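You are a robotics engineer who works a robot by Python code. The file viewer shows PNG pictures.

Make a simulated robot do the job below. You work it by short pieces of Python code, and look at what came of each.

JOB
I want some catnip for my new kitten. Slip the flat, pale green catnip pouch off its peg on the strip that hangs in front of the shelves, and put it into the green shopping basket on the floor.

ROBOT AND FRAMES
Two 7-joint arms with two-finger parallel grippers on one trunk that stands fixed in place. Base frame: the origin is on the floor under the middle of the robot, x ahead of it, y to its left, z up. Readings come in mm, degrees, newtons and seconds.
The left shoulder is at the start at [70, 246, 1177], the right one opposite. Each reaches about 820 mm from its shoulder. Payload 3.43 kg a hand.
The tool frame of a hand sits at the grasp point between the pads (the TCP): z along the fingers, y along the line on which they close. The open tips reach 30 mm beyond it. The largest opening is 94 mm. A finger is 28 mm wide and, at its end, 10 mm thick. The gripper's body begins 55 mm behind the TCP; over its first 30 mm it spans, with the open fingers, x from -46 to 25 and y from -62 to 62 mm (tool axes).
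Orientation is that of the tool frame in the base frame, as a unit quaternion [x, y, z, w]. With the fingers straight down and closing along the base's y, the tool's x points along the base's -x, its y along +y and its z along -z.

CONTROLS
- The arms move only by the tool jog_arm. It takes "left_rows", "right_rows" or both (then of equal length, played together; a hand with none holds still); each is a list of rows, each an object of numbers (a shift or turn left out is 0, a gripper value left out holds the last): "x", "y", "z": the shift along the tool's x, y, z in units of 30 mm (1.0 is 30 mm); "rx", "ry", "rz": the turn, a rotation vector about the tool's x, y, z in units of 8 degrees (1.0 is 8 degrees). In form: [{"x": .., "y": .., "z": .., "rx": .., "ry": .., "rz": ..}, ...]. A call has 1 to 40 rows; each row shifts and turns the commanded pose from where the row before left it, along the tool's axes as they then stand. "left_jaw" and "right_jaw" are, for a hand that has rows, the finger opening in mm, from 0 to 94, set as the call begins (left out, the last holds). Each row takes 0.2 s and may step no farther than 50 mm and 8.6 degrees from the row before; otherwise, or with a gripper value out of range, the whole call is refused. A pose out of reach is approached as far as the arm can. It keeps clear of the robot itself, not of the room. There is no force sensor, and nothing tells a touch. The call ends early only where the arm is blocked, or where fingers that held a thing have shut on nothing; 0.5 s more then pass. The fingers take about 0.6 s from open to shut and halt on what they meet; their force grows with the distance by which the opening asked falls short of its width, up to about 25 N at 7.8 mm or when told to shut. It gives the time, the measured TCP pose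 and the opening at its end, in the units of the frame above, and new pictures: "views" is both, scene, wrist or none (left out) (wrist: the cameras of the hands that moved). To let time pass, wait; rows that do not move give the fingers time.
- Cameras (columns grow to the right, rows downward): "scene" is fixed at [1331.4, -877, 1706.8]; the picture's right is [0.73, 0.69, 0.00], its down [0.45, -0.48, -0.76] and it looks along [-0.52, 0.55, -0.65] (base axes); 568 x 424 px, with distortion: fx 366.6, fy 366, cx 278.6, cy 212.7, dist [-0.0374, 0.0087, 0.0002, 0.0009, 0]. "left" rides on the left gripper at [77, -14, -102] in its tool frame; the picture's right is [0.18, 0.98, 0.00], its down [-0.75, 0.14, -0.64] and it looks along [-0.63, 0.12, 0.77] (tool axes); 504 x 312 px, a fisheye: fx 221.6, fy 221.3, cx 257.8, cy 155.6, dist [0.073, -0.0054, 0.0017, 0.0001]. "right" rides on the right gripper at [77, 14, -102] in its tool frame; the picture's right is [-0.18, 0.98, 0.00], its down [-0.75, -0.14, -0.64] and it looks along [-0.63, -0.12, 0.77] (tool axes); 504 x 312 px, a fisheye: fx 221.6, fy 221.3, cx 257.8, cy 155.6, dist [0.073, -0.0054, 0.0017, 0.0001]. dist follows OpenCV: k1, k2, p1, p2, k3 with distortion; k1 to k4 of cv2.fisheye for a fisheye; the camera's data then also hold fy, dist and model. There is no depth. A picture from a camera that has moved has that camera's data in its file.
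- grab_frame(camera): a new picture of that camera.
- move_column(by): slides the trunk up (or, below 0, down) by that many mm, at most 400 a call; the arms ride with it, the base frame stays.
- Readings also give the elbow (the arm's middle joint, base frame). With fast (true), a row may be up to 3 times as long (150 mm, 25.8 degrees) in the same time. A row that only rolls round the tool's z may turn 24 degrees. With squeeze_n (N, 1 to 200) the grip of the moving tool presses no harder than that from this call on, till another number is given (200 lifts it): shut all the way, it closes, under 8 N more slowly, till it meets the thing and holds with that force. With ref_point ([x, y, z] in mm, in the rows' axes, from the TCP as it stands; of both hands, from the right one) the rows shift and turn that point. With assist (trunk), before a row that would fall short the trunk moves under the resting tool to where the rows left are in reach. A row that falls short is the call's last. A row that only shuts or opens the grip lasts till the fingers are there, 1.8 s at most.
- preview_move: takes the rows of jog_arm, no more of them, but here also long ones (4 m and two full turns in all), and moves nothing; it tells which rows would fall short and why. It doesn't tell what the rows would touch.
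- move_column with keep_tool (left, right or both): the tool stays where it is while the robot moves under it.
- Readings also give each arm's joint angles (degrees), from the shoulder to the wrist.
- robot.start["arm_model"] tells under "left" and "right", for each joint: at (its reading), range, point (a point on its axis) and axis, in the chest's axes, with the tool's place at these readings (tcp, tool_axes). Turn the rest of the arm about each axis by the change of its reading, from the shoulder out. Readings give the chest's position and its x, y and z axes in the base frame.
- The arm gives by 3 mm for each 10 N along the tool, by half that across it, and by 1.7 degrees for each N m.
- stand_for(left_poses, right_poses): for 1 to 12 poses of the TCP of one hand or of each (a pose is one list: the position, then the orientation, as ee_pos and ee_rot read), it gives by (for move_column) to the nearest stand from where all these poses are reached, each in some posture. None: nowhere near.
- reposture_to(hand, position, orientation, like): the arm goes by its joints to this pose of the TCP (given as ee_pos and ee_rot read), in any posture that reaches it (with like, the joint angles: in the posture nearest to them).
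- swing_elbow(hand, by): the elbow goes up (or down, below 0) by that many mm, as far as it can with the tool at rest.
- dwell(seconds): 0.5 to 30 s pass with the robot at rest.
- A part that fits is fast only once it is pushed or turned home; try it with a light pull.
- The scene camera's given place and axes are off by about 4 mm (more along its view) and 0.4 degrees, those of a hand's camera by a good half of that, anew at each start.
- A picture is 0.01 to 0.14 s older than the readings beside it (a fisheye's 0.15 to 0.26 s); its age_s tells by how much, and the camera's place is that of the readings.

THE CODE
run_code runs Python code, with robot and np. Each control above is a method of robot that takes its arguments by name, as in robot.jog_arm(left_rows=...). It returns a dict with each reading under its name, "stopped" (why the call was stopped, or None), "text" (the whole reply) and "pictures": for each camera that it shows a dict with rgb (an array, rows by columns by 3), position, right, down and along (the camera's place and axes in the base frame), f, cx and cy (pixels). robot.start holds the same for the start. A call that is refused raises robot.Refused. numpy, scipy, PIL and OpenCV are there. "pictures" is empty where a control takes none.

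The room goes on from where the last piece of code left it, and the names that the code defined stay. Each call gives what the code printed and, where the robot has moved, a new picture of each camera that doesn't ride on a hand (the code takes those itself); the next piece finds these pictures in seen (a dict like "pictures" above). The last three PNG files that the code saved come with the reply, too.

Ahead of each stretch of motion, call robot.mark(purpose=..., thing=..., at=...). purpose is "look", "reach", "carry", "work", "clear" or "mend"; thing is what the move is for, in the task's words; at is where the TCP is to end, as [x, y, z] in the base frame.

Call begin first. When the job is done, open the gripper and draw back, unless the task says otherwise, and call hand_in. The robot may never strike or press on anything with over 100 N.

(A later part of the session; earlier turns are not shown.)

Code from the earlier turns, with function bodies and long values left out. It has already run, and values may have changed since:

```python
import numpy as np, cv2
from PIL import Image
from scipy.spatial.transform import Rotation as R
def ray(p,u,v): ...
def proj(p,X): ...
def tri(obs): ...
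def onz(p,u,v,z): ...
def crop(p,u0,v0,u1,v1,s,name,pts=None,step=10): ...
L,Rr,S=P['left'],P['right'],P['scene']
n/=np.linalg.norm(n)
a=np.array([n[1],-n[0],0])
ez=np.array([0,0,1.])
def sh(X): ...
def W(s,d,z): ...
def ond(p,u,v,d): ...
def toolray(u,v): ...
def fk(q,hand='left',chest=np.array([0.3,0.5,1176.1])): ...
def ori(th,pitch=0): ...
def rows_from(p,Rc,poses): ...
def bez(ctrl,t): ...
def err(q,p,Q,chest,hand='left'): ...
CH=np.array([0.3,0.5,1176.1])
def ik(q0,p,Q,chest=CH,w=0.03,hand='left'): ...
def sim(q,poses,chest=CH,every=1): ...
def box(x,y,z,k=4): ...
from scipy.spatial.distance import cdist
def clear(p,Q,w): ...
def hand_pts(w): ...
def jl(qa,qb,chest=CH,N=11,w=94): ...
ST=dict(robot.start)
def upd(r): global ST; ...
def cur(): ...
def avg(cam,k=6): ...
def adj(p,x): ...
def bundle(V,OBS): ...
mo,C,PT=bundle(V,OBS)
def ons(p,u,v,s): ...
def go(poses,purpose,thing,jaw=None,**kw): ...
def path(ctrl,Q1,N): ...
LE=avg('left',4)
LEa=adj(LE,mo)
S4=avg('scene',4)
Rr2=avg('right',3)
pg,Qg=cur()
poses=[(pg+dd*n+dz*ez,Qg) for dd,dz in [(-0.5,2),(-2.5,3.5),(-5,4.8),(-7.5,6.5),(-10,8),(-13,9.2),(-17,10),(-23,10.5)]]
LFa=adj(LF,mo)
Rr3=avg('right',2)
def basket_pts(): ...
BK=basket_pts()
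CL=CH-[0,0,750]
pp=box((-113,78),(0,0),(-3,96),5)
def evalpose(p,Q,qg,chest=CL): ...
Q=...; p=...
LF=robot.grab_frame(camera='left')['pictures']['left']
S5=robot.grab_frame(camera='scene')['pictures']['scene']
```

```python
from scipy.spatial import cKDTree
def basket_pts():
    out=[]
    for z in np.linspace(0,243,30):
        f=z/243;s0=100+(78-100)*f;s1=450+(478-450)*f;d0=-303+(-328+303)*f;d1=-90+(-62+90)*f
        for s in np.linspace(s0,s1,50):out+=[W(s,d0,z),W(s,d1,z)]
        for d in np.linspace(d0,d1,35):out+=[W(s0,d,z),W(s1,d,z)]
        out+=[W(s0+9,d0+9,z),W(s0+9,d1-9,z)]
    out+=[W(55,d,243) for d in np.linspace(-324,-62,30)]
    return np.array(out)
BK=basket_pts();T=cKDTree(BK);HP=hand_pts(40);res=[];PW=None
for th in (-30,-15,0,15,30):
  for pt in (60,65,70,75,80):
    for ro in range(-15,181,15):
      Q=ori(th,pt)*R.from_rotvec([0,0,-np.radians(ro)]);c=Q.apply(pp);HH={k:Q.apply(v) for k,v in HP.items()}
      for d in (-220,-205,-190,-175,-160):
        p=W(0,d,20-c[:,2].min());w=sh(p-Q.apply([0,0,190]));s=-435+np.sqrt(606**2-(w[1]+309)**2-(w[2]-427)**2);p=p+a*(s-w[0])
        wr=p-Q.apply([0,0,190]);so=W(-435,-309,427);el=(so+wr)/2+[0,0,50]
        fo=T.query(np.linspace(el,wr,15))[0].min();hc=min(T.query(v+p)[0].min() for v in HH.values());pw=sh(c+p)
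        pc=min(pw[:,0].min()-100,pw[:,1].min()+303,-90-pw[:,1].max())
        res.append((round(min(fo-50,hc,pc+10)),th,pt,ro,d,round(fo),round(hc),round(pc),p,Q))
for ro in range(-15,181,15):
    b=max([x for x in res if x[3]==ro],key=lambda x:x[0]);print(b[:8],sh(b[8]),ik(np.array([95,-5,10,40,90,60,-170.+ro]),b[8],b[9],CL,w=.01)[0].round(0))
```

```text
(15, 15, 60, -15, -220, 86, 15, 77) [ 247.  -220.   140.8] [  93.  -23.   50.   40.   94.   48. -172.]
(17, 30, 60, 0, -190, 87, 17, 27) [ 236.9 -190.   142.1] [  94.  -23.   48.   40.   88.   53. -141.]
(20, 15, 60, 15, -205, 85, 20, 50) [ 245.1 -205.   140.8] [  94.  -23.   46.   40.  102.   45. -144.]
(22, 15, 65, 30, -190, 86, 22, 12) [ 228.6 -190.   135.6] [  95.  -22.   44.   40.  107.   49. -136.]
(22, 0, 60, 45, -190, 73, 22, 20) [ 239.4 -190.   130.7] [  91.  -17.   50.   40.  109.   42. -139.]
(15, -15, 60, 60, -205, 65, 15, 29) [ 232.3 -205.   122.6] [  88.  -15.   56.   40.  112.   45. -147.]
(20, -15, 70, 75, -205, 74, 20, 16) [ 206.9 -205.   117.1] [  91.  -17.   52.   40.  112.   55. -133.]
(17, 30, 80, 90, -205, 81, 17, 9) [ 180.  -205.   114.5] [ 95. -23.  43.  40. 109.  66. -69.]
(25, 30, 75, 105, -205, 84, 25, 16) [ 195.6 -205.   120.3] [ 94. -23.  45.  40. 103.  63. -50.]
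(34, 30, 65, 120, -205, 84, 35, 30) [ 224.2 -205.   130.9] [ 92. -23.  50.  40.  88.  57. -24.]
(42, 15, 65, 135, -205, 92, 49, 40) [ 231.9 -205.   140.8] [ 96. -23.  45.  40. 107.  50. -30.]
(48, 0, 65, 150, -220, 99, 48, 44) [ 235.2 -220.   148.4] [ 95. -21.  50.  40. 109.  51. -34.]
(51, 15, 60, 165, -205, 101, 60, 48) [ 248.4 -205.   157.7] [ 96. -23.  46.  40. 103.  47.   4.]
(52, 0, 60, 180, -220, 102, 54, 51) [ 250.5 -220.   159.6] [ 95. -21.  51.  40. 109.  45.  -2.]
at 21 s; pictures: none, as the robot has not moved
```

```python
Qf=ori(8,65)*R.from_rotvec([0,0,-np.radians(142)]);pf=W(230,-208,144)
print(evalpose(pf,Qf,np.array([93,-17,55,42,105,52,-30.])))
pt_top=pf+[0,0,750]
qf,e=ik(np.array([93,-17,55,42,105,52,-30.]),pt_top,Qf,w=.01)
qn=np.array(ST['left_joint angles']);pc,Qc=cur();N=30;poses=[]
f0,F0,_=fk(qn)
for t in np.arange(1,N+1)/N:
    u=0.5*(3*t*t-2*t**3)+0.5*t**1.3
    Q=fk(qn+(qf-qn)*u)[1]
    p=bez([pc,W(-40,-170,1065),W(170,-190,1020),pt_top],t);poses.append((p,Q))
pp2=np.r_[pp,box((-60,-20),(-95,95),(-3,96))]
rows=rows_from(pc,Qc,poses)
for (p,Q),rw in zip(poses,rows):
    print(sh(p),'pouch dmax',sh(Q.apply(pp2)+p)[:,1].max(),{k:v for k,v in clear(p,Q,6).items() if k in('body','cam')},'step',round(30*np.linalg.norm([rw[k] for k in 'xyz'])),round(8*np.linalg.norm([rw[k] for k in('rx','ry','rz')]),1))
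sim(qn,poses,every=2)
print(robot.preview_move(left_rows=rows)['text'])
```

```text
(array([ 94., -19.,  51.,  43., 101.,  51., -30.]), np.float64(0.0), 'reach', 603, 'fore', 96, {'fing': 65, 'body': 53, 'cam': 52}, array([ 139.1, -248. ,   19.4]), array([ 332. , -144.7,  172.7]))
[ -45.2  -45.5 1057.1] pouch dmax 73.5 {'body': -14.0, 'cam': -56.0} step 13 0.8
[ -42.6  -58.1 1057.4] pouch dmax 62.4 {'body': -29.0, 'cam': -70.0} step 13 1.4
[ -38.8  -70.  1057.3] pouch dmax 52.4 {'body': -43.0, 'cam': -85.0} step 12 1.8
[ -33.9  -81.2 1056.9] pouch dmax 43.5 {'body': -56.0, 'cam': -100.0} step 12 2.2
[ -27.9  -91.7 1056.1] pouch dmax 35.6 {'body': -70.0, 'cam': -114.0} step 12 2.6
[ -21.  -101.6 1054.9] pouch dmax 28.5 {'body': -83.0, 'cam': -128.0} step 12 2.9
[ -13.2 -110.8 1053.3] pouch dmax 22.1 {'body': -96.0, 'cam': -142.0} step 12 3.2
[  -4.6 -119.5 1051.3] pouch dmax 16.3 {'body': -108.0, 'cam': -156.0} step 12 3.5
[   4.8 -127.5 1048.9] pouch dmax 10.9 {'body': -120.0, 'cam': -169.0} step 13 3.9
[  14.7 -135.  1046.1] pouch dmax 5.9 {'body': -131.0, 'cam': -182.0} step 13 4.2
[  25.3 -141.9 1042.9] pouch dmax 0.9 {'body': -142.0, 'cam': -194.0} step 13 4.5
[  36.4 -148.4 1039.2] pouch dmax -4.2 {'body': -152.0, 'cam': -206.0} step 13 4.9
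[  47.8 -154.4 1035.2] pouch dmax -9.6 {'body': -162.0, 'cam': -218.0} step 14 5.3
[  59.6 -159.9 1030.6] pouch dmax -15.7 {'body': -171.0, 'cam': -228.0} step 14 5.7
[  71.7 -165.  1025.7] pouch dmax -22.8 {'body': -180.0, 'cam': -238.0} step 14 6.0
[  83.9 -169.7 1020.3] pouch dmax -31.0 {'body': -188.0, 'cam': -246.0} step 14 6.4
[  96.3 -174.  1014.4] pouch dmax -38.1 {'body': -191.0, 'cam': -253.0} step 14 6.7
[ 108.6 -178.  1008.1] pouch dmax -36.7 {'body': -194.0, 'cam': -259.0} step 14 6.9
[ 120.9 -181.7 1001.3] pouch dmax -36.8 {'body': -196.0, 'cam': -264.0} step 15 7.2
[ 133.1 -185.   994. ] pouch dmax -38.8 {'body': -195.0, 'cam': -263.0} step 15 7.3
[ 145.  -188.1  986.3] pouch dmax -42.8 {'body': -191.0, 'cam': -258.0} step 15 7.4
[ 156.7 -191.   978. ] pouch dmax -48.9 {'body': -187.0, 'cam': -252.0} step 15 7.4
[ 168.  -193.6  969.3] pouch dmax -57.0 {'body': -183.0, 'cam': -245.0} step 15 7.4
[ 178.8 -196.   960.1] pouch dmax -59.2 {'body': -180.0, 'cam': -237.0} step 14 7.3
[ 189.1 -198.3  950.4] pouch dmax -61.5 {'body': -176.0, 'cam': -228.0} step 14 7.1
[ 198.8 -200.4  940.1] pouch dmax -65.4 {'body': -170.0, 'cam': -220.0} step 14 6.8
[ 207.9 -202.4  929.4] pouch dmax -70.5 {'body': -165.0, 'cam': -212.0} step 14 6.4
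[ 216.1 -204.3  918.1] pouch dmax -76.6 {'body': -161.0, 'cam': -204.0} step 14 6.0
[ 223.5 -206.2  906.3] pouch dmax -83.3 {'body': -158.0, 'cam': -197.0} step 14 5.5
[ 230. -208.  894.] pouch dmax -90.2 {'body': -156.0, 'cam': -191.0} step 14 4.9
1 [140.  12.   5. 131. -60.  89. -31.] 0.0 tcp [ -45.2  -45.5 1057.1] elb [-335.  -121.3 1375.1] wr [-227.  -100.5 1057.8]
3 [140.  10.  10. 134. -52.  93. -37.] 0.0 tcp [ -38.8  -70.  1057.3] elb [-323.2 -129.2 1376. ] wr [-217.3 -135.1 1057.4]
5 [138.   7.  17. 135. -42.  97. -43.] 0.0 tcp [ -27.9  -91.7 1056.1] elb [-305.5 -137.4 1372.5] wr [-200.5 -171.2 1055.3]
7 [136.   3.  24. 133. -32. 102. -48.] 0.0 tcp [ -13.2 -110.8 1053.3] elb [-284.5 -145.3 1364. ] wr [-176.8 -207.3 1052. ]
9 [132.   0.  32. 129. -22. 107. -52.] 0.0 tcp [   4.8 -127.5 1048.9] elb [-263.3 -151.9 1350.8] wr [-146.8 -242.1 1049.1]
11 [127.  -2.  39. 123. -13. 111. -55.] 0.0 tcp [  25.3 -141.9 1042.9] elb [-244.  -155.9 1333.3] wr [-111.2 -274.  1048.4]
13 [122.  -4.  45. 116.  -5. 113. -56.] 0.0 tcp [  47.8 -154.4 1035.2] elb [-227.7 -156.7 1311.9] wr [ -71.9 -301.  1051.9]
15 [116.  -6.  51. 107.   1. 114. -56.] 0.0 tcp [  71.7 -165.  1025.7] elb [-214.8 -154.6 1287. ] wr [ -30.9 -321.  1060.6]
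17 [110.  -6.  57.  98.   6. 113. -55.] 0.0 tcp [  96.3 -174.  1014.4] elb [-205.2 -151.1 1258.9] wr [   9.  -331.9 1074. ]
19 [103.  -6.  64.  88.  11. 111. -53.] 0.0 tcp [ 120.9 -181.7 1001.3] elb [-198.5 -148.  1228.4] wr [  45.6 -332.1 1089.6]
21 [ 96.  -6.  72.  80.  15. 106. -50.] 0.0 tcp [ 145.  -188.1  986.3] elb [-194.2 -147.3 1197.2] wr [  77.1 -321.5 1103.3]
23 [ 89.  -7.  80.  71.  19. 101. -46.] 0.0 tcp [ 168.  -193.6  969.3] elb [-191.5 -150.3 1166.9] wr [ 102.8 -302.1 1111. ]
25 [ 83.  -8.  87.  63.  23.  94. -43.] 0.0 tcp [ 189.1 -198.3  950.4] elb [-189.7 -157.4 1139.3] wr [ 122.6 -277.4 1109.8]
27 [ 77. -10.  95.  55.  28.  87. -41.] 0.0 tcp [ 207.9 -202.4  929.4] elb [-187.8 -168.3 1115.8] wr [ 137.  -251.6 1098.7]
29 [ 72. -13. 101.  47.  32.  80. -40.] 0.0 tcp [ 223.5 -206.2  906.3] elb [-185.2 -182.9 1097.4] wr [ 146.9 -228.7 1078.8]
30 [ 70. -14. 104.  43.  34.  76. -40.] 0.0 tcp [ 230. -208.  894.] elb [-183.3 -191.5 1090.5] wr [ 150.5 -219.2 1066.2]
every row is in reach
at 21 s; pictures: scene
```

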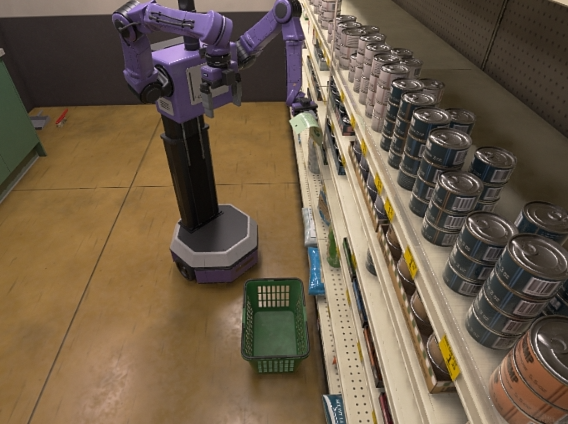

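```python
def mk(bul,N=28):
    poses=[]
    for t in np.arange(1,N+1)/N:
        u=0.45*(3*t*t-2*t**3)+0.55*t**1.25
        Q=ori(16-8*u+bul*np.sin(np.pi*u),65*u)*R.from_rotvec([0,0,-np.radians(142*u)])
        poses.append((bez([pc,W(-35,-160,1065),W(160,-190,1000),pt_top],t),Q))
    return poses
for bul in (15,30):
    poses=mk(bul);rows=rows_from(pc,Qc,poses)
    print(bul,'max turn',max(8*np.linalg.norm([rw[k] for k in('rx','ry','rz')]) for rw in rows),[float(sh(Q.apply(pp)+p)[:,1].max()) for p,Q in poses[::2]])
    sim(qn,poses,every=2);print(robot.preview_move(left_rows=rows)['text'])
```

```text
15 max turn 6.9973654058499015 [-15.2, -25.8, -28.5, -25.8, -21.0, -17.6, -18.6, -25.6, -38.9, -57.2, -78.2, -99.7, -119.7, -137.1]
1 [140.  12.   5. 130. -60.  88. -29.] 0.0 tcp [ -44.6  -45.4 1057. ] elb [-336.7 -121.1 1375.8] wr [-226.8  -99.  1059.3]
3 [142.  12.   9. 134. -52.  85. -27.] 0.0 tcp [ -36.8  -69.9 1056.7] elb [-335.  -128.5 1381.6] wr [-217.4 -128.1 1067.1]
5 [142.  11.  16. 135. -41.  81. -23.] 0.0 tcp [ -24.5  -91.7 1054.2] elb [-333.6 -132.1 1384.1] wr [-202.  -155.9 1076.1]
7 [141.  12.  23. 135. -28.  75. -19.] 0.0 tcp [  -8.3 -111.  1049.6] elb [-331.  -130.8 1381.7] wr [-181.  -181.5 1085.5]
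9 [139.  13.  30. 132. -15.  70. -15.] 0.0 tcp [  11.2 -127.9 1043. ] elb [-324.9 -125.6 1373.8] wr [-155.3 -203.5 1094.7]
11 [135.  13.  37. 128.  -2.  66. -12.] 0.0 tcp [  33.3 -142.7 1034.4] elb [-315.  -118.3 1360.6] wr [-125.7 -220.9 1102.9]
13 [130.  12.  44. 122.   9.  63.  -9.] 0.0 tcp [  57.3 -155.5 1024. ] elb [-302.2 -110.5 1342.7] wr [ -93.7 -232.8 1109.6]
15 [124.  12.  49. 115.  20.  59.  -7.] 0.0 tcp [  82.5 -166.6 1011.9] elb [-287.5 -103.9 1321. ] wr [ -60.1 -239.2 1114.2]
17 [118.  10.  54. 107.  30.  56.  -6.] 0.0 tcp [ 108.3 -176.   998. ] elb [-271.8 -100.2 1296.6] wr [ -25.9 -240.4 1116. ]
19 [112.   8.  58.  98.  41.  54.  -7.] 0.0 tcp [ 134.  -184.1  982.4] elb [-255.1 -100.5 1270.6] wr [   8.7 -237.8 1114.7]
21 [106.   5.  62.  89.  51.  53. -10.] 0.0 tcp [ 158.9 -190.9  965.3] elb [-237.6 -106.1 1243.6] wr [  43.2 -233.  1110. ]
23 [100.   1.  65.  78.  60.  53. -14.] 0.0 tcp [ 182.3 -196.7  946.7] elb [-219.2 -118.  1215.8] wr [  77.  -227.7 1101.8]
25 [ 95.  -4.  68.  65.  67.  56. -20.] 0.0 tcp [ 203.6 -201.7  926.6] elb [-200.5 -137.4 1188.3] wr [ 109. -223. 1090.]
27 [ 89. -11.  70.  51.  73.  59. -27.] 0.0 tcp [ 222.  -206.   905.2] elb [-182.2 -166.2 1161.6] wr [ 137.8 -220.  1074.9]
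28 [ 86. -15.  71.  43.  75.  60. -30.] 0.0 tcp [ 230. -208.  894.] elb [-173.4 -185.4 1148.3] wr [ 150.4 -219.2 1066.2]
every row is in reach
30 max turn 7.388062393176959 [-14.4, -22.2, -21.1, -15.0, -8.3, -5.3, -8.9, -19.8, -36.8, -57.9, -80.7, -102.7, -122.2, -138.1]
1 [140.  12.   5. 131. -59.  88. -30.] 0.0 tcp [ -44.6  -45.4 1057. ] elb [-336.2 -121.5 1375.9] wr [-226.4 -100.6 1059.3]
3 [142.  11.  11. 134. -49.  86. -29.] 0.0 tcp [ -36.8  -69.9 1056.7] elb [-332.8 -129.6 1381.5] wr [-215.  -135.2 1067.1]
5 [141.  11.  18. 136. -34.  84. -28.] 0.0 tcp [ -24.5  -91.7 1054.2] elb [-328.5 -133.2 1382.4] wr [-196.1 -170.3 1076.1]
7 [139.  11.  28. 134. -19.  81. -26.] 0.0 tcp [  -8.3 -111.  1049.6] elb [-321.3 -131.  1376.6] wr [-170.3 -203.5 1085.5]
9 [135.  11.  37. 131.  -5.  81. -25.] 0.0 tcp [  11.2 -127.9 1043. ] elb [-309.4 -124.7 1363.3] wr [-139.  -232.2 1094.6]
11 [130.  10.  45. 125.   7.  82. -23.] 0.0 tcp [  33.3 -142.7 1034.4] elb [-294.2 -116.9 1343.6] wr [-104.5 -254.2 1102.9]
13 [123.  10.  51. 118.  15.  82. -19.] 0.0 tcp [  57.3 -155.5 1024. ] elb [-278.7 -109.4 1319.2] wr [ -69.7 -268.  1109.6]
15 [117.   9.  57. 111.  21.  81. -15.] 0.0 tcp [  82.5 -166.6 1011.9] elb [-264.9 -102.9 1291.5] wr [ -36.5 -273.6 1114.2]
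17 [110.   8.  62. 103.  26.  79. -11.] 0.0 tcp [ 108.3 -176.   998. ] elb [-253.4  -98.3 1262. ] wr [  -5.7 -271.8 1116. ]
19 [103.   7.  67.  95.  31.  75.  -9.] 0.0 tcp [ 134.  -184.1  982.4] elb [-243.2  -97.4 1232.2] wr [  23.6 -264.1 1114.7]
21 [ 97.   5.  72.  87.  37.  70. -10.] 0.0 tcp [ 158.9 -190.9  965.3] elb [-232.5 -101.8 1203.8] wr [  52.5 -252.7 1110.1]
23 [ 92.   2.  75.  77.  44.  67. -14.] 0.0 tcp [ 182.3 -196.7  946.7] elb [-219.7 -113.4 1178. ] wr [  81.7 -240.5 1101.8]
25 [ 87.  -3.  79.  65.  51.  66. -20.] 0.0 tcp [ 203.6 -201.7  926.6] elb [-204.2 -133.2 1155.4] wr [ 110.8 -229.7 1090. ]
27 [ 83. -10.  81.  51.  57.  66. -28.] 0.0 tcp [ 222.  -206.   905.2] elb [-186.8 -163.  1136.1] wr [ 138.1 -221.8 1074.9]
28 [ 81. -14.  82.  43.  60.  66. -33.] 0.0 tcp [ 230. -208.  894.] elb [-177.7 -182.8 1127.7] wr [ 150.4 -219.2 1066.2]
every row is in reach
at 21 s; pictures: scene
```

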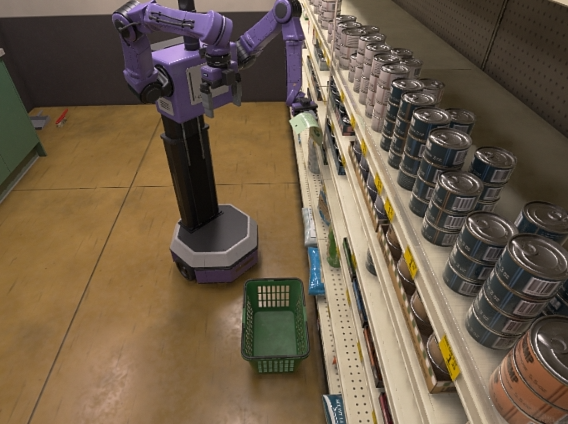

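```python
def mk(bul,N=26):
    poses=[]
    for t in np.arange(1,N+1)/N:
        u=0.45*(3*t*t-2*t**3)+0.55*t**1.25
        Q=ori(16-8*u+bul*np.sin(np.pi*u),65*u)*R.from_rotvec([0,0,-np.radians(142*u)])
        poses.append((bez([pc,W(-30,-185,1060),W(160,-205,1000),pt_top],t),Q))
    return poses
poses=mk(8);print([float(sh(Q.apply(pp)+p)[:,1].max()) for p,Q in poses[::2]])
q=qn.copy();ed=[];j6=[]
for p,Q in poses:
    q,e=ik(q,p,Q);ed.append(sh(fk(q)[2][3])[1]);j6.append(q[5])
print(max(ed),min(j6),q)
if max(ed)<-100 and min(j6)>30:
    go(poses,'carry','catnip pouch')
    LG=robot.grab_frame(camera='left')['pictures']['left'];crop(LG,0,0,504,312,2,'a.png',step=50)
    S6=robot.grab_frame(camera='scene')['pictures']['scene'];crop(S6,150,0,400,260,4,'b.png',step=20)
    RG=robot.grab_frame(camera='right')['pictures']['right'];crop(RG,0,0,504,312,2,'c.png',step=50)
```

```text
[-18.9, -35.7, -43.0, -43.8, -41.7, -40.5, -43.2, -51.6, -65.5, -83.3, -102.7, -121.4, -137.8]
-107.3 45.26078566961572 [ 88.332 -15.841  65.811  42.709  81.151  57.881 -29.817]
stopped None t 26.9 tcp [ 230.7 -207.2  893.9] grip 5.5 q [89.5, -16.6, 62.8, 42.3, 84.9, 56.3, -29.6] elb [-168.7 -188.5 1159.1] chest [0.2, 0.4, 1176.0]
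err [ 0.7  0.8 -0.1] [ 0.31  0.12 -0.  ]
at 28 s; pictures: scene, a.png, b.png, c.png
```

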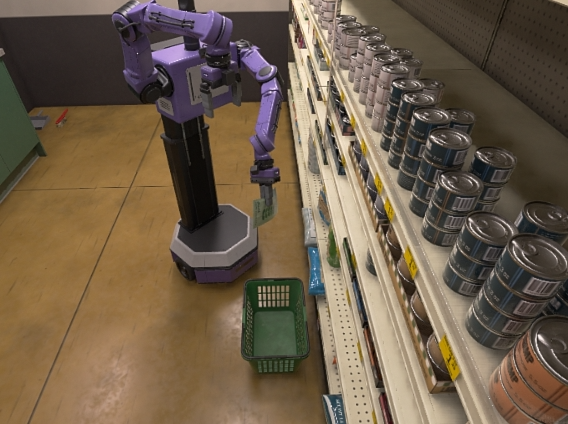

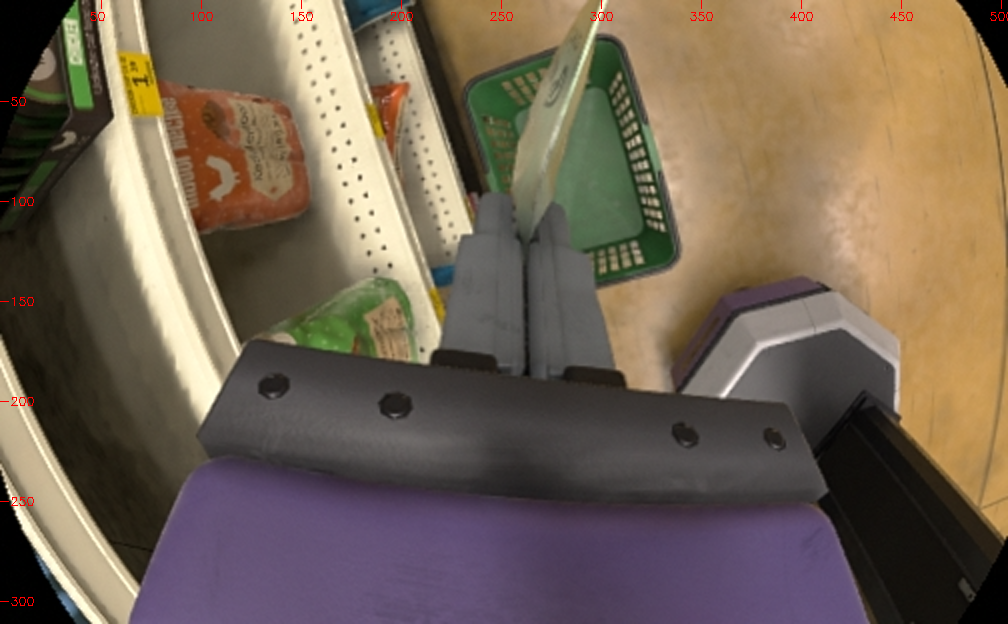

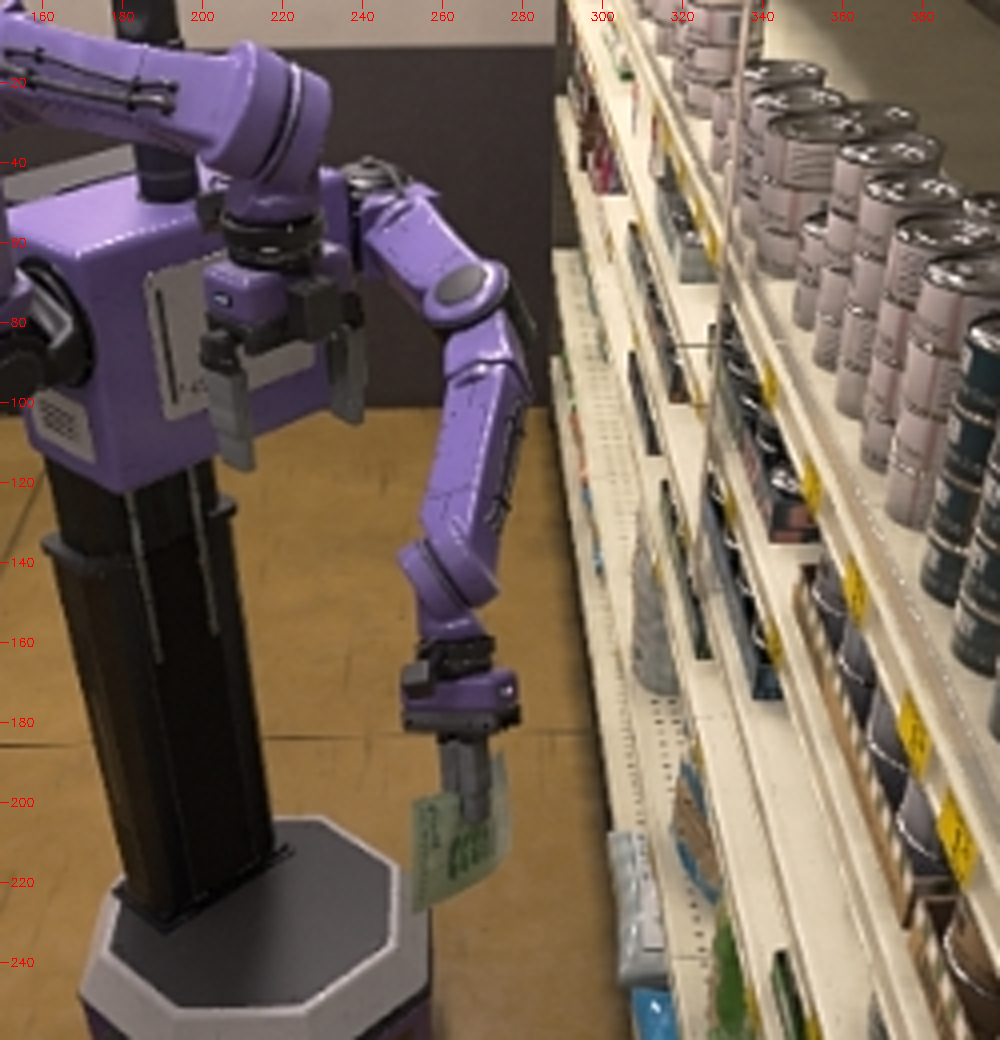

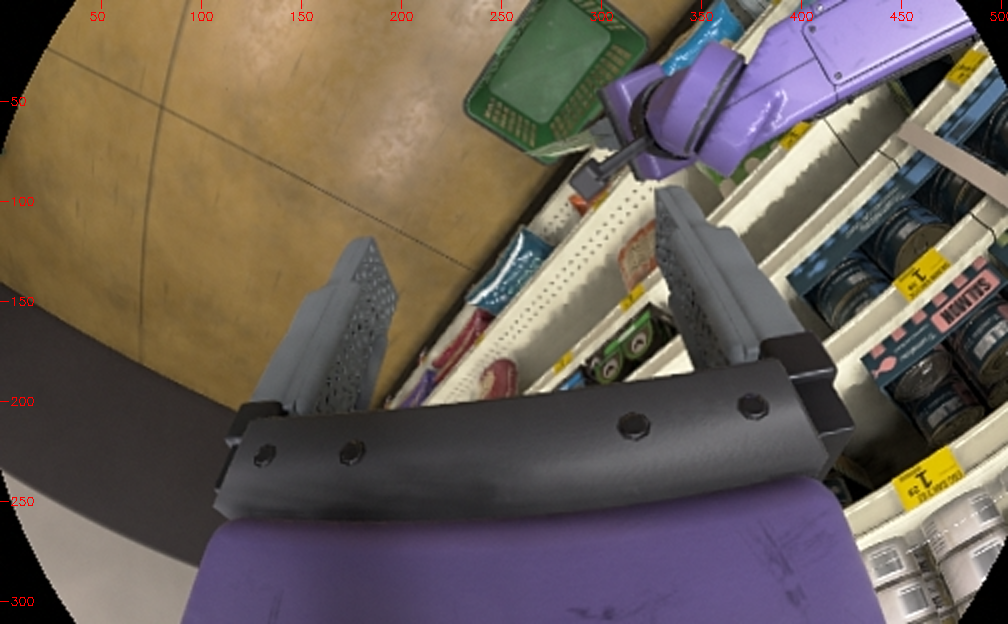

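```python
robot.mark(purpose='carry',thing='catnip pouch',at=[float(x) for x in pf])
r=upd(robot.move_column(by=-400));print(ST['trunk travel left (down, up)'])
rim=[W(s,d,240) for s,d in [(78,-328),(78,-62),(478,-62),(478,-328),(78,-195),(478,-195),(278,-62),(278,-328)]]
flo=[W(s,d,8) for s,d in [(100,-303),(100,-90),(450,-90),(450,-303)]]
p,Q=cur();cor=[p+Q.apply(v) for v in [(77,0,-3),(77,0,96),(-112,0,96),(-112,0,-3)]]
LG=adj(robot.grab_frame(camera='left')['pictures']['left'],mo);crop(LG,0,0,504,312,2,'a.png',step=50,pts=rim+flo)
S6=robot.grab_frame(camera='scene')['pictures']['scene'];crop(S6,190,130,340,390,4,'b.png',step=20,pts=cor)
RG=robot.grab_frame(camera='right')['pictures']['right'];crop(RG,150,0,450,150,4,'c.png',step=50,pts=rim+flo+cor)
print(sh(np.array(cor)))
```

```text
stopped None t 33.9 tcp [ 231.6 -206.4  494.2] grip 5.5 q [89.3, -16.5, 63.2, 42.1, 84.5, 56.5, -29.8] elb [-169.3 -192.9  761.6] chest [0.8, -0.3, 778.0]
[-357.0, 483.0]
[[ 291.3 -245.9  522.7]
 [ 333.2 -239.7  433.2]
 [ 183.5 -143.2  369.9]
 [ 141.6 -149.4  459.4]]
at 35 s; pictures: scene, a.png, b.png, c.png
```

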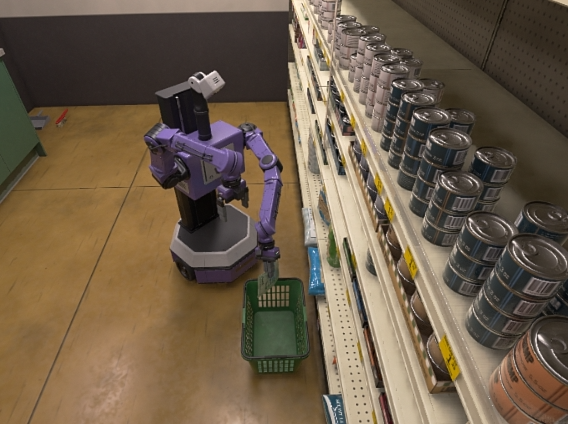

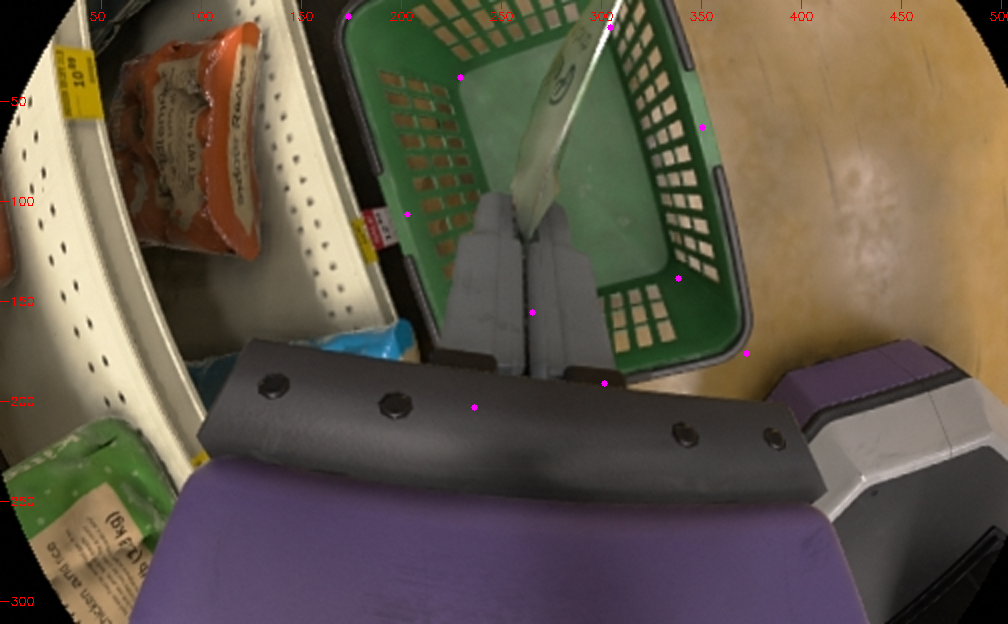

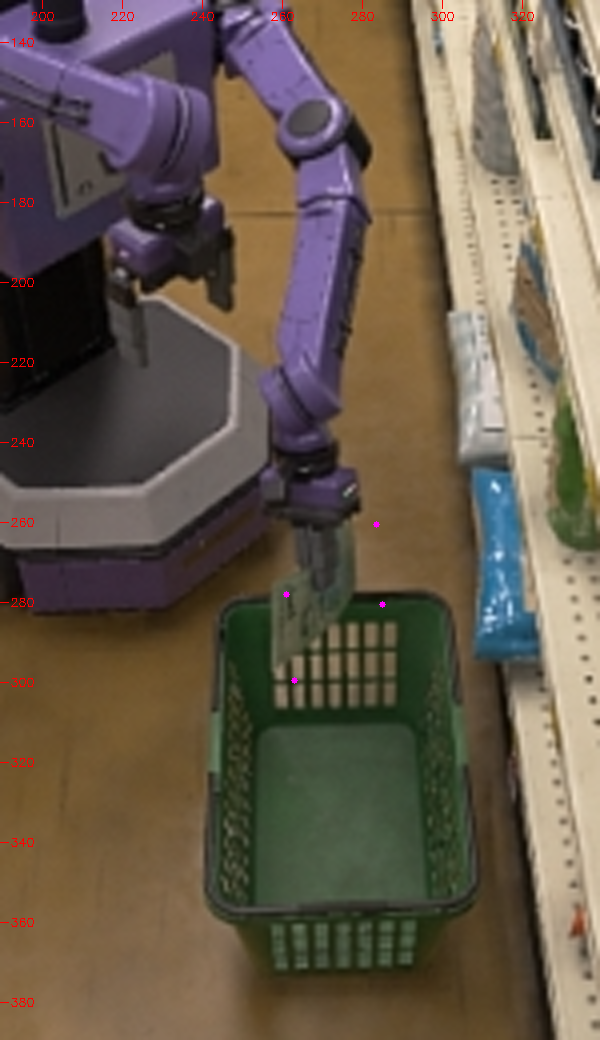

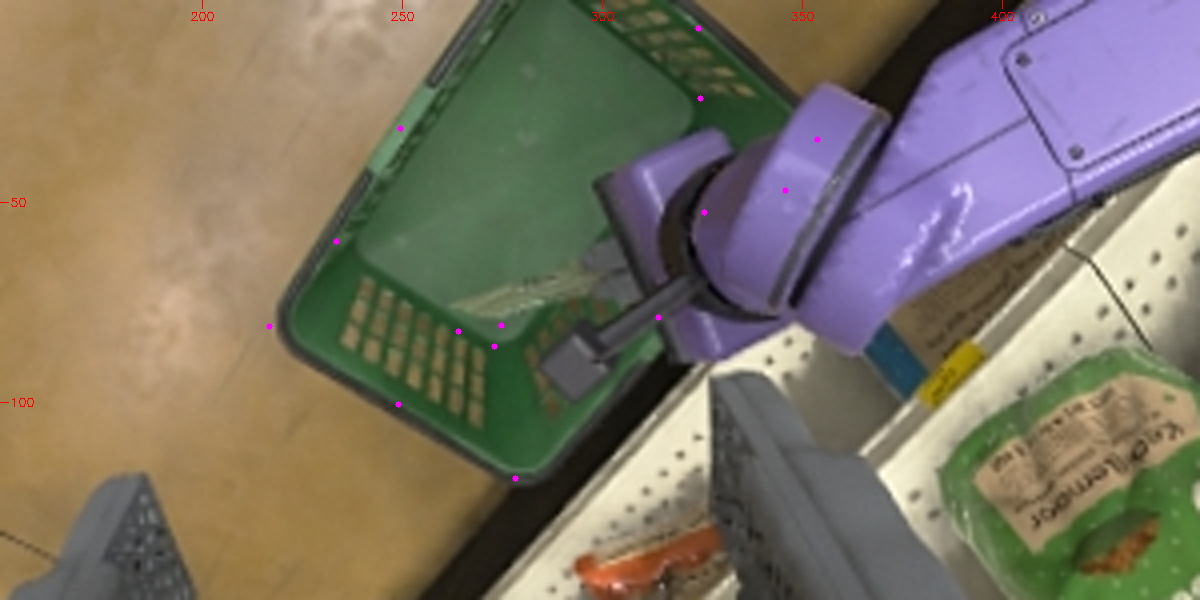

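```python
robot.mark(purpose='carry',thing='catnip pouch',at=[float(x) for x in pf])
r=upd(robot.move_column(by=-350));print(ST['trunk travel left (down, up)'])
p,Q=cur();cor=[p+Q.apply(v) for v in [(77,0,-3),(77,0,96),(-112,0,96),(-112,0,-3)]]
LG=adj(robot.grab_frame(camera='left')['pictures']['left'],mo);crop(LG,0,0,504,312,2,'a.png',step=50,pts=rim+flo)
S6=robot.grab_frame(camera='scene')['pictures']['scene'];crop(S6,215,240,325,385,7,'b.png',step=20,pts=cor)
RG=robot.grab_frame(camera='right')['pictures']['right'];crop(RG,150,0,450,190,4,'c.png',step=50,pts=rim+flo+cor)
print(sh(np.array(cor)))
```

```text
stopped None t 40.3 tcp [ 231.5 -205.6  145.5] grip 6.3 q [89.3, -16.6, 63.1, 42.1, 84.7, 56.4, -29.8] elb [-168.4 -187.3  409.9] chest [-1.1, 0.7, 428.2]
[-7.0, 833.0]
[[ 291.2 -245.1  174. ]
 [ 333.1 -238.9   84.5]
 [ 183.4 -142.4   21.2]
 [ 141.5 -148.6  110.7]]
at 41 s; pictures: scene, a.png, b.png, c.png
```

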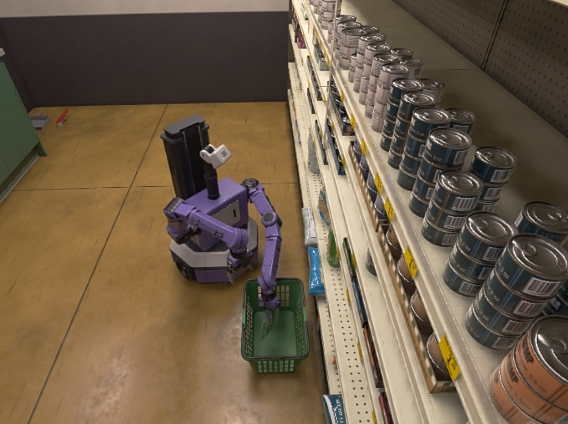

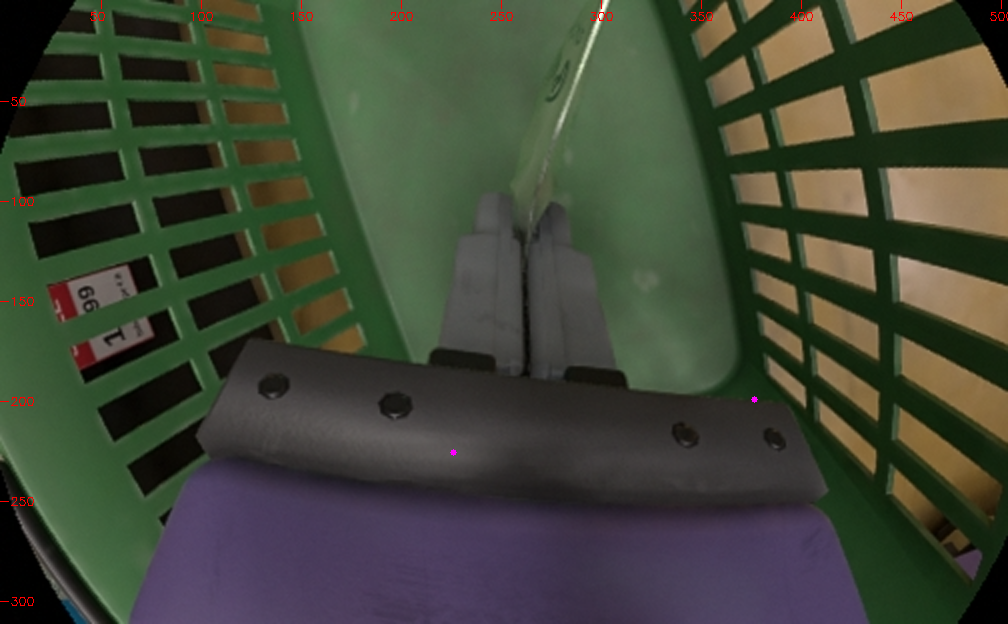

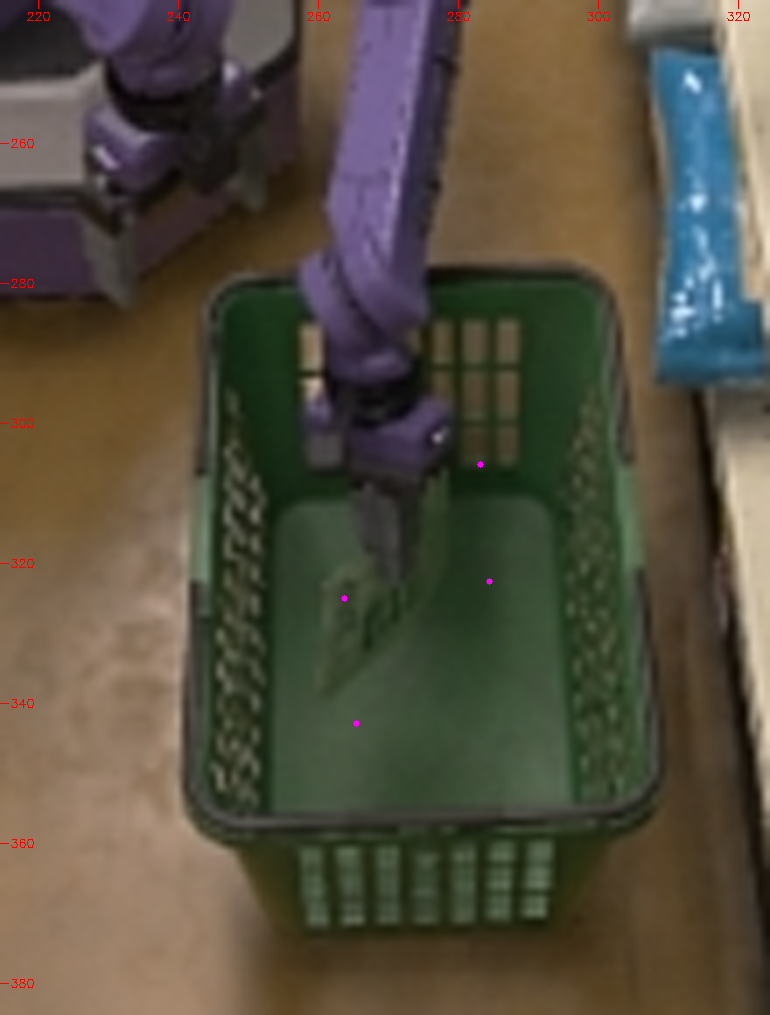

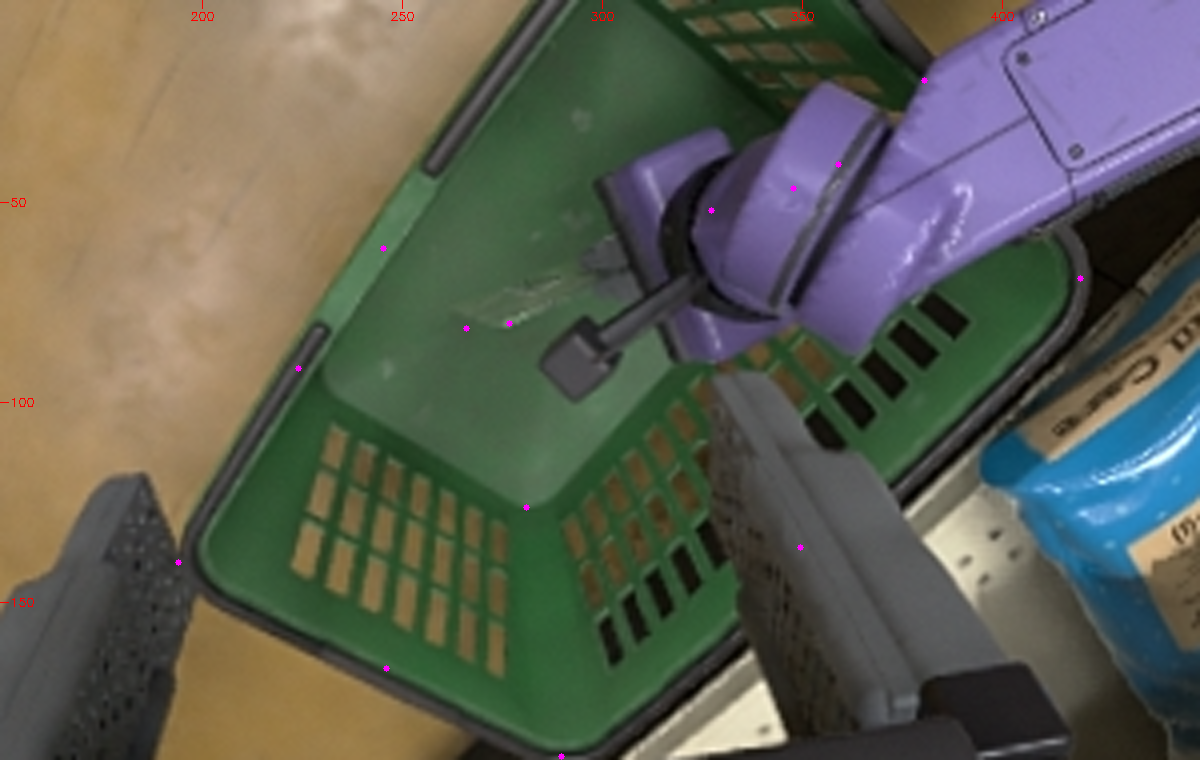

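```python
robot.mark(purpose='clear',thing='catnip pouch',at=[float(x) for x in cur()[0]])
r=upd(robot.jog_arm(left_rows=[dict(x=0)],left_jaw=55,squeeze_n=200))
LG=robot.grab_frame(camera='left')['pictures']['left'];crop(LG,0,0,504,312,2,'a.png',step=50)
S6=robot.grab_frame(camera='scene')['pictures']['scene'];crop(S6,215,240,325,385,6,'b.png',step=20)
```

```text
stopped None t 41.9 tcp [ 231.8 -207.1  143.3] grip 55.6 q [89.2, -16.7, 63.1, 42.0, 84.7, 56.4, -29.8] elb [-167.2 -189.2  409.8] chest [-1.1, 0.7, 428.3]
at 42 s; pictures: scene, a.png, b.png
```

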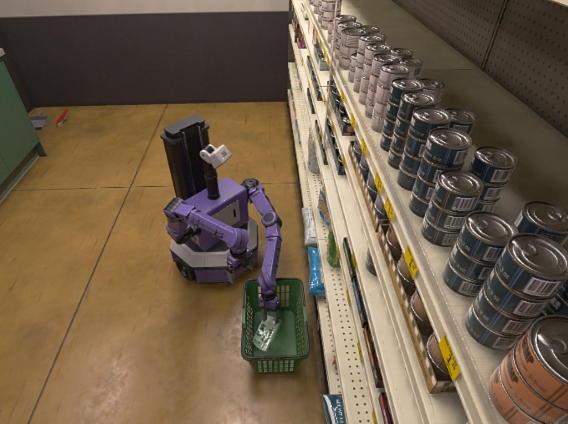

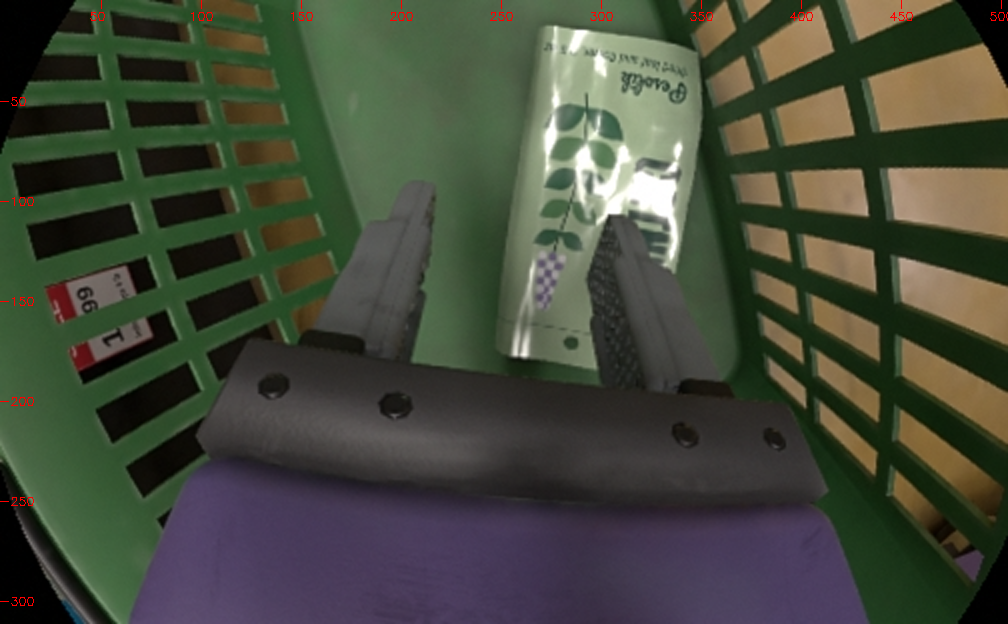

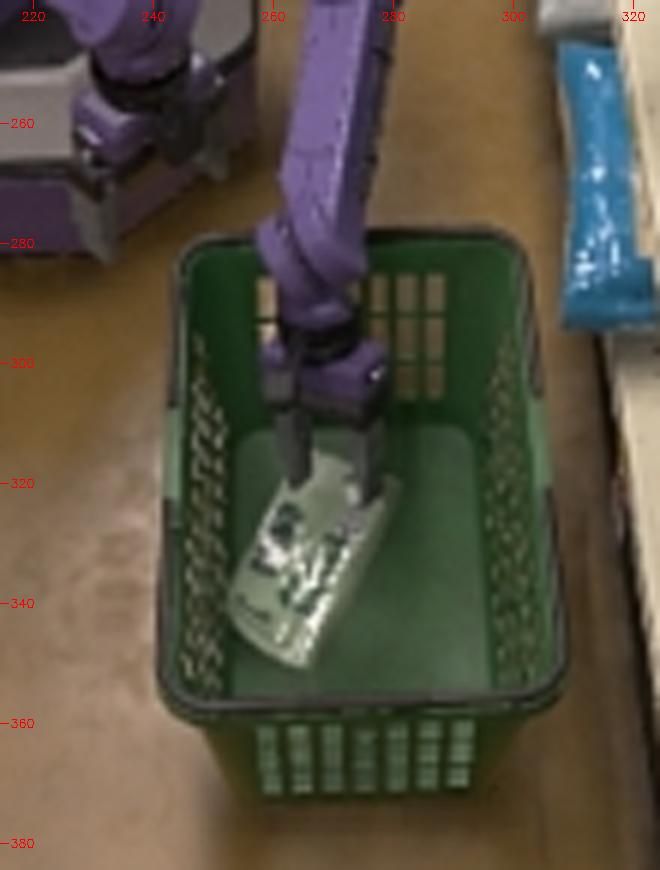

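```python
robot.mark(purpose='clear',thing='catnip pouch',at=[float(x) for x in cur()[0]+[0,0,280]])
r=upd(robot.move_column(by=280))
LG=robot.grab_frame(camera='left')['pictures']['left'];crop(LG,0,0,504,312,2,'a.png',step=50)
S7=robot.grab_frame(camera='scene')['pictures']['scene']
both=np.hstack([S['rgb'][:,225:480],S7['rgb'][:,225:480]]);Image.fromarray(cv2.resize(both,None,fx=2.6,fy=2.6,interpolation=cv2.INTER_CUBIC)).save('b.png')
df=np.abs(cv2.GaussianBlur(S7['rgb'],(3,3),0).astype(int)-cv2.GaussianBlur(S['rgb'],(3,3),0)).max(2);Image.fromarray(cv2.resize(np.clip(df*3,0,255).astype(np.uint8),None,fx=2,fy=2)).save('c.png')
```

```text
stopped None t 45.7 tcp [ 231.8 -207.3  423.1] grip 55.6 q [89.2, -16.7, 63.0, 42.0, 84.7, 56.3, -29.8] elb [-167.3 -191.9  692.9] chest [-0.2, 0.6, 706.4]
at 46 s; pictures: scene, a.png, b.png, c.png
```

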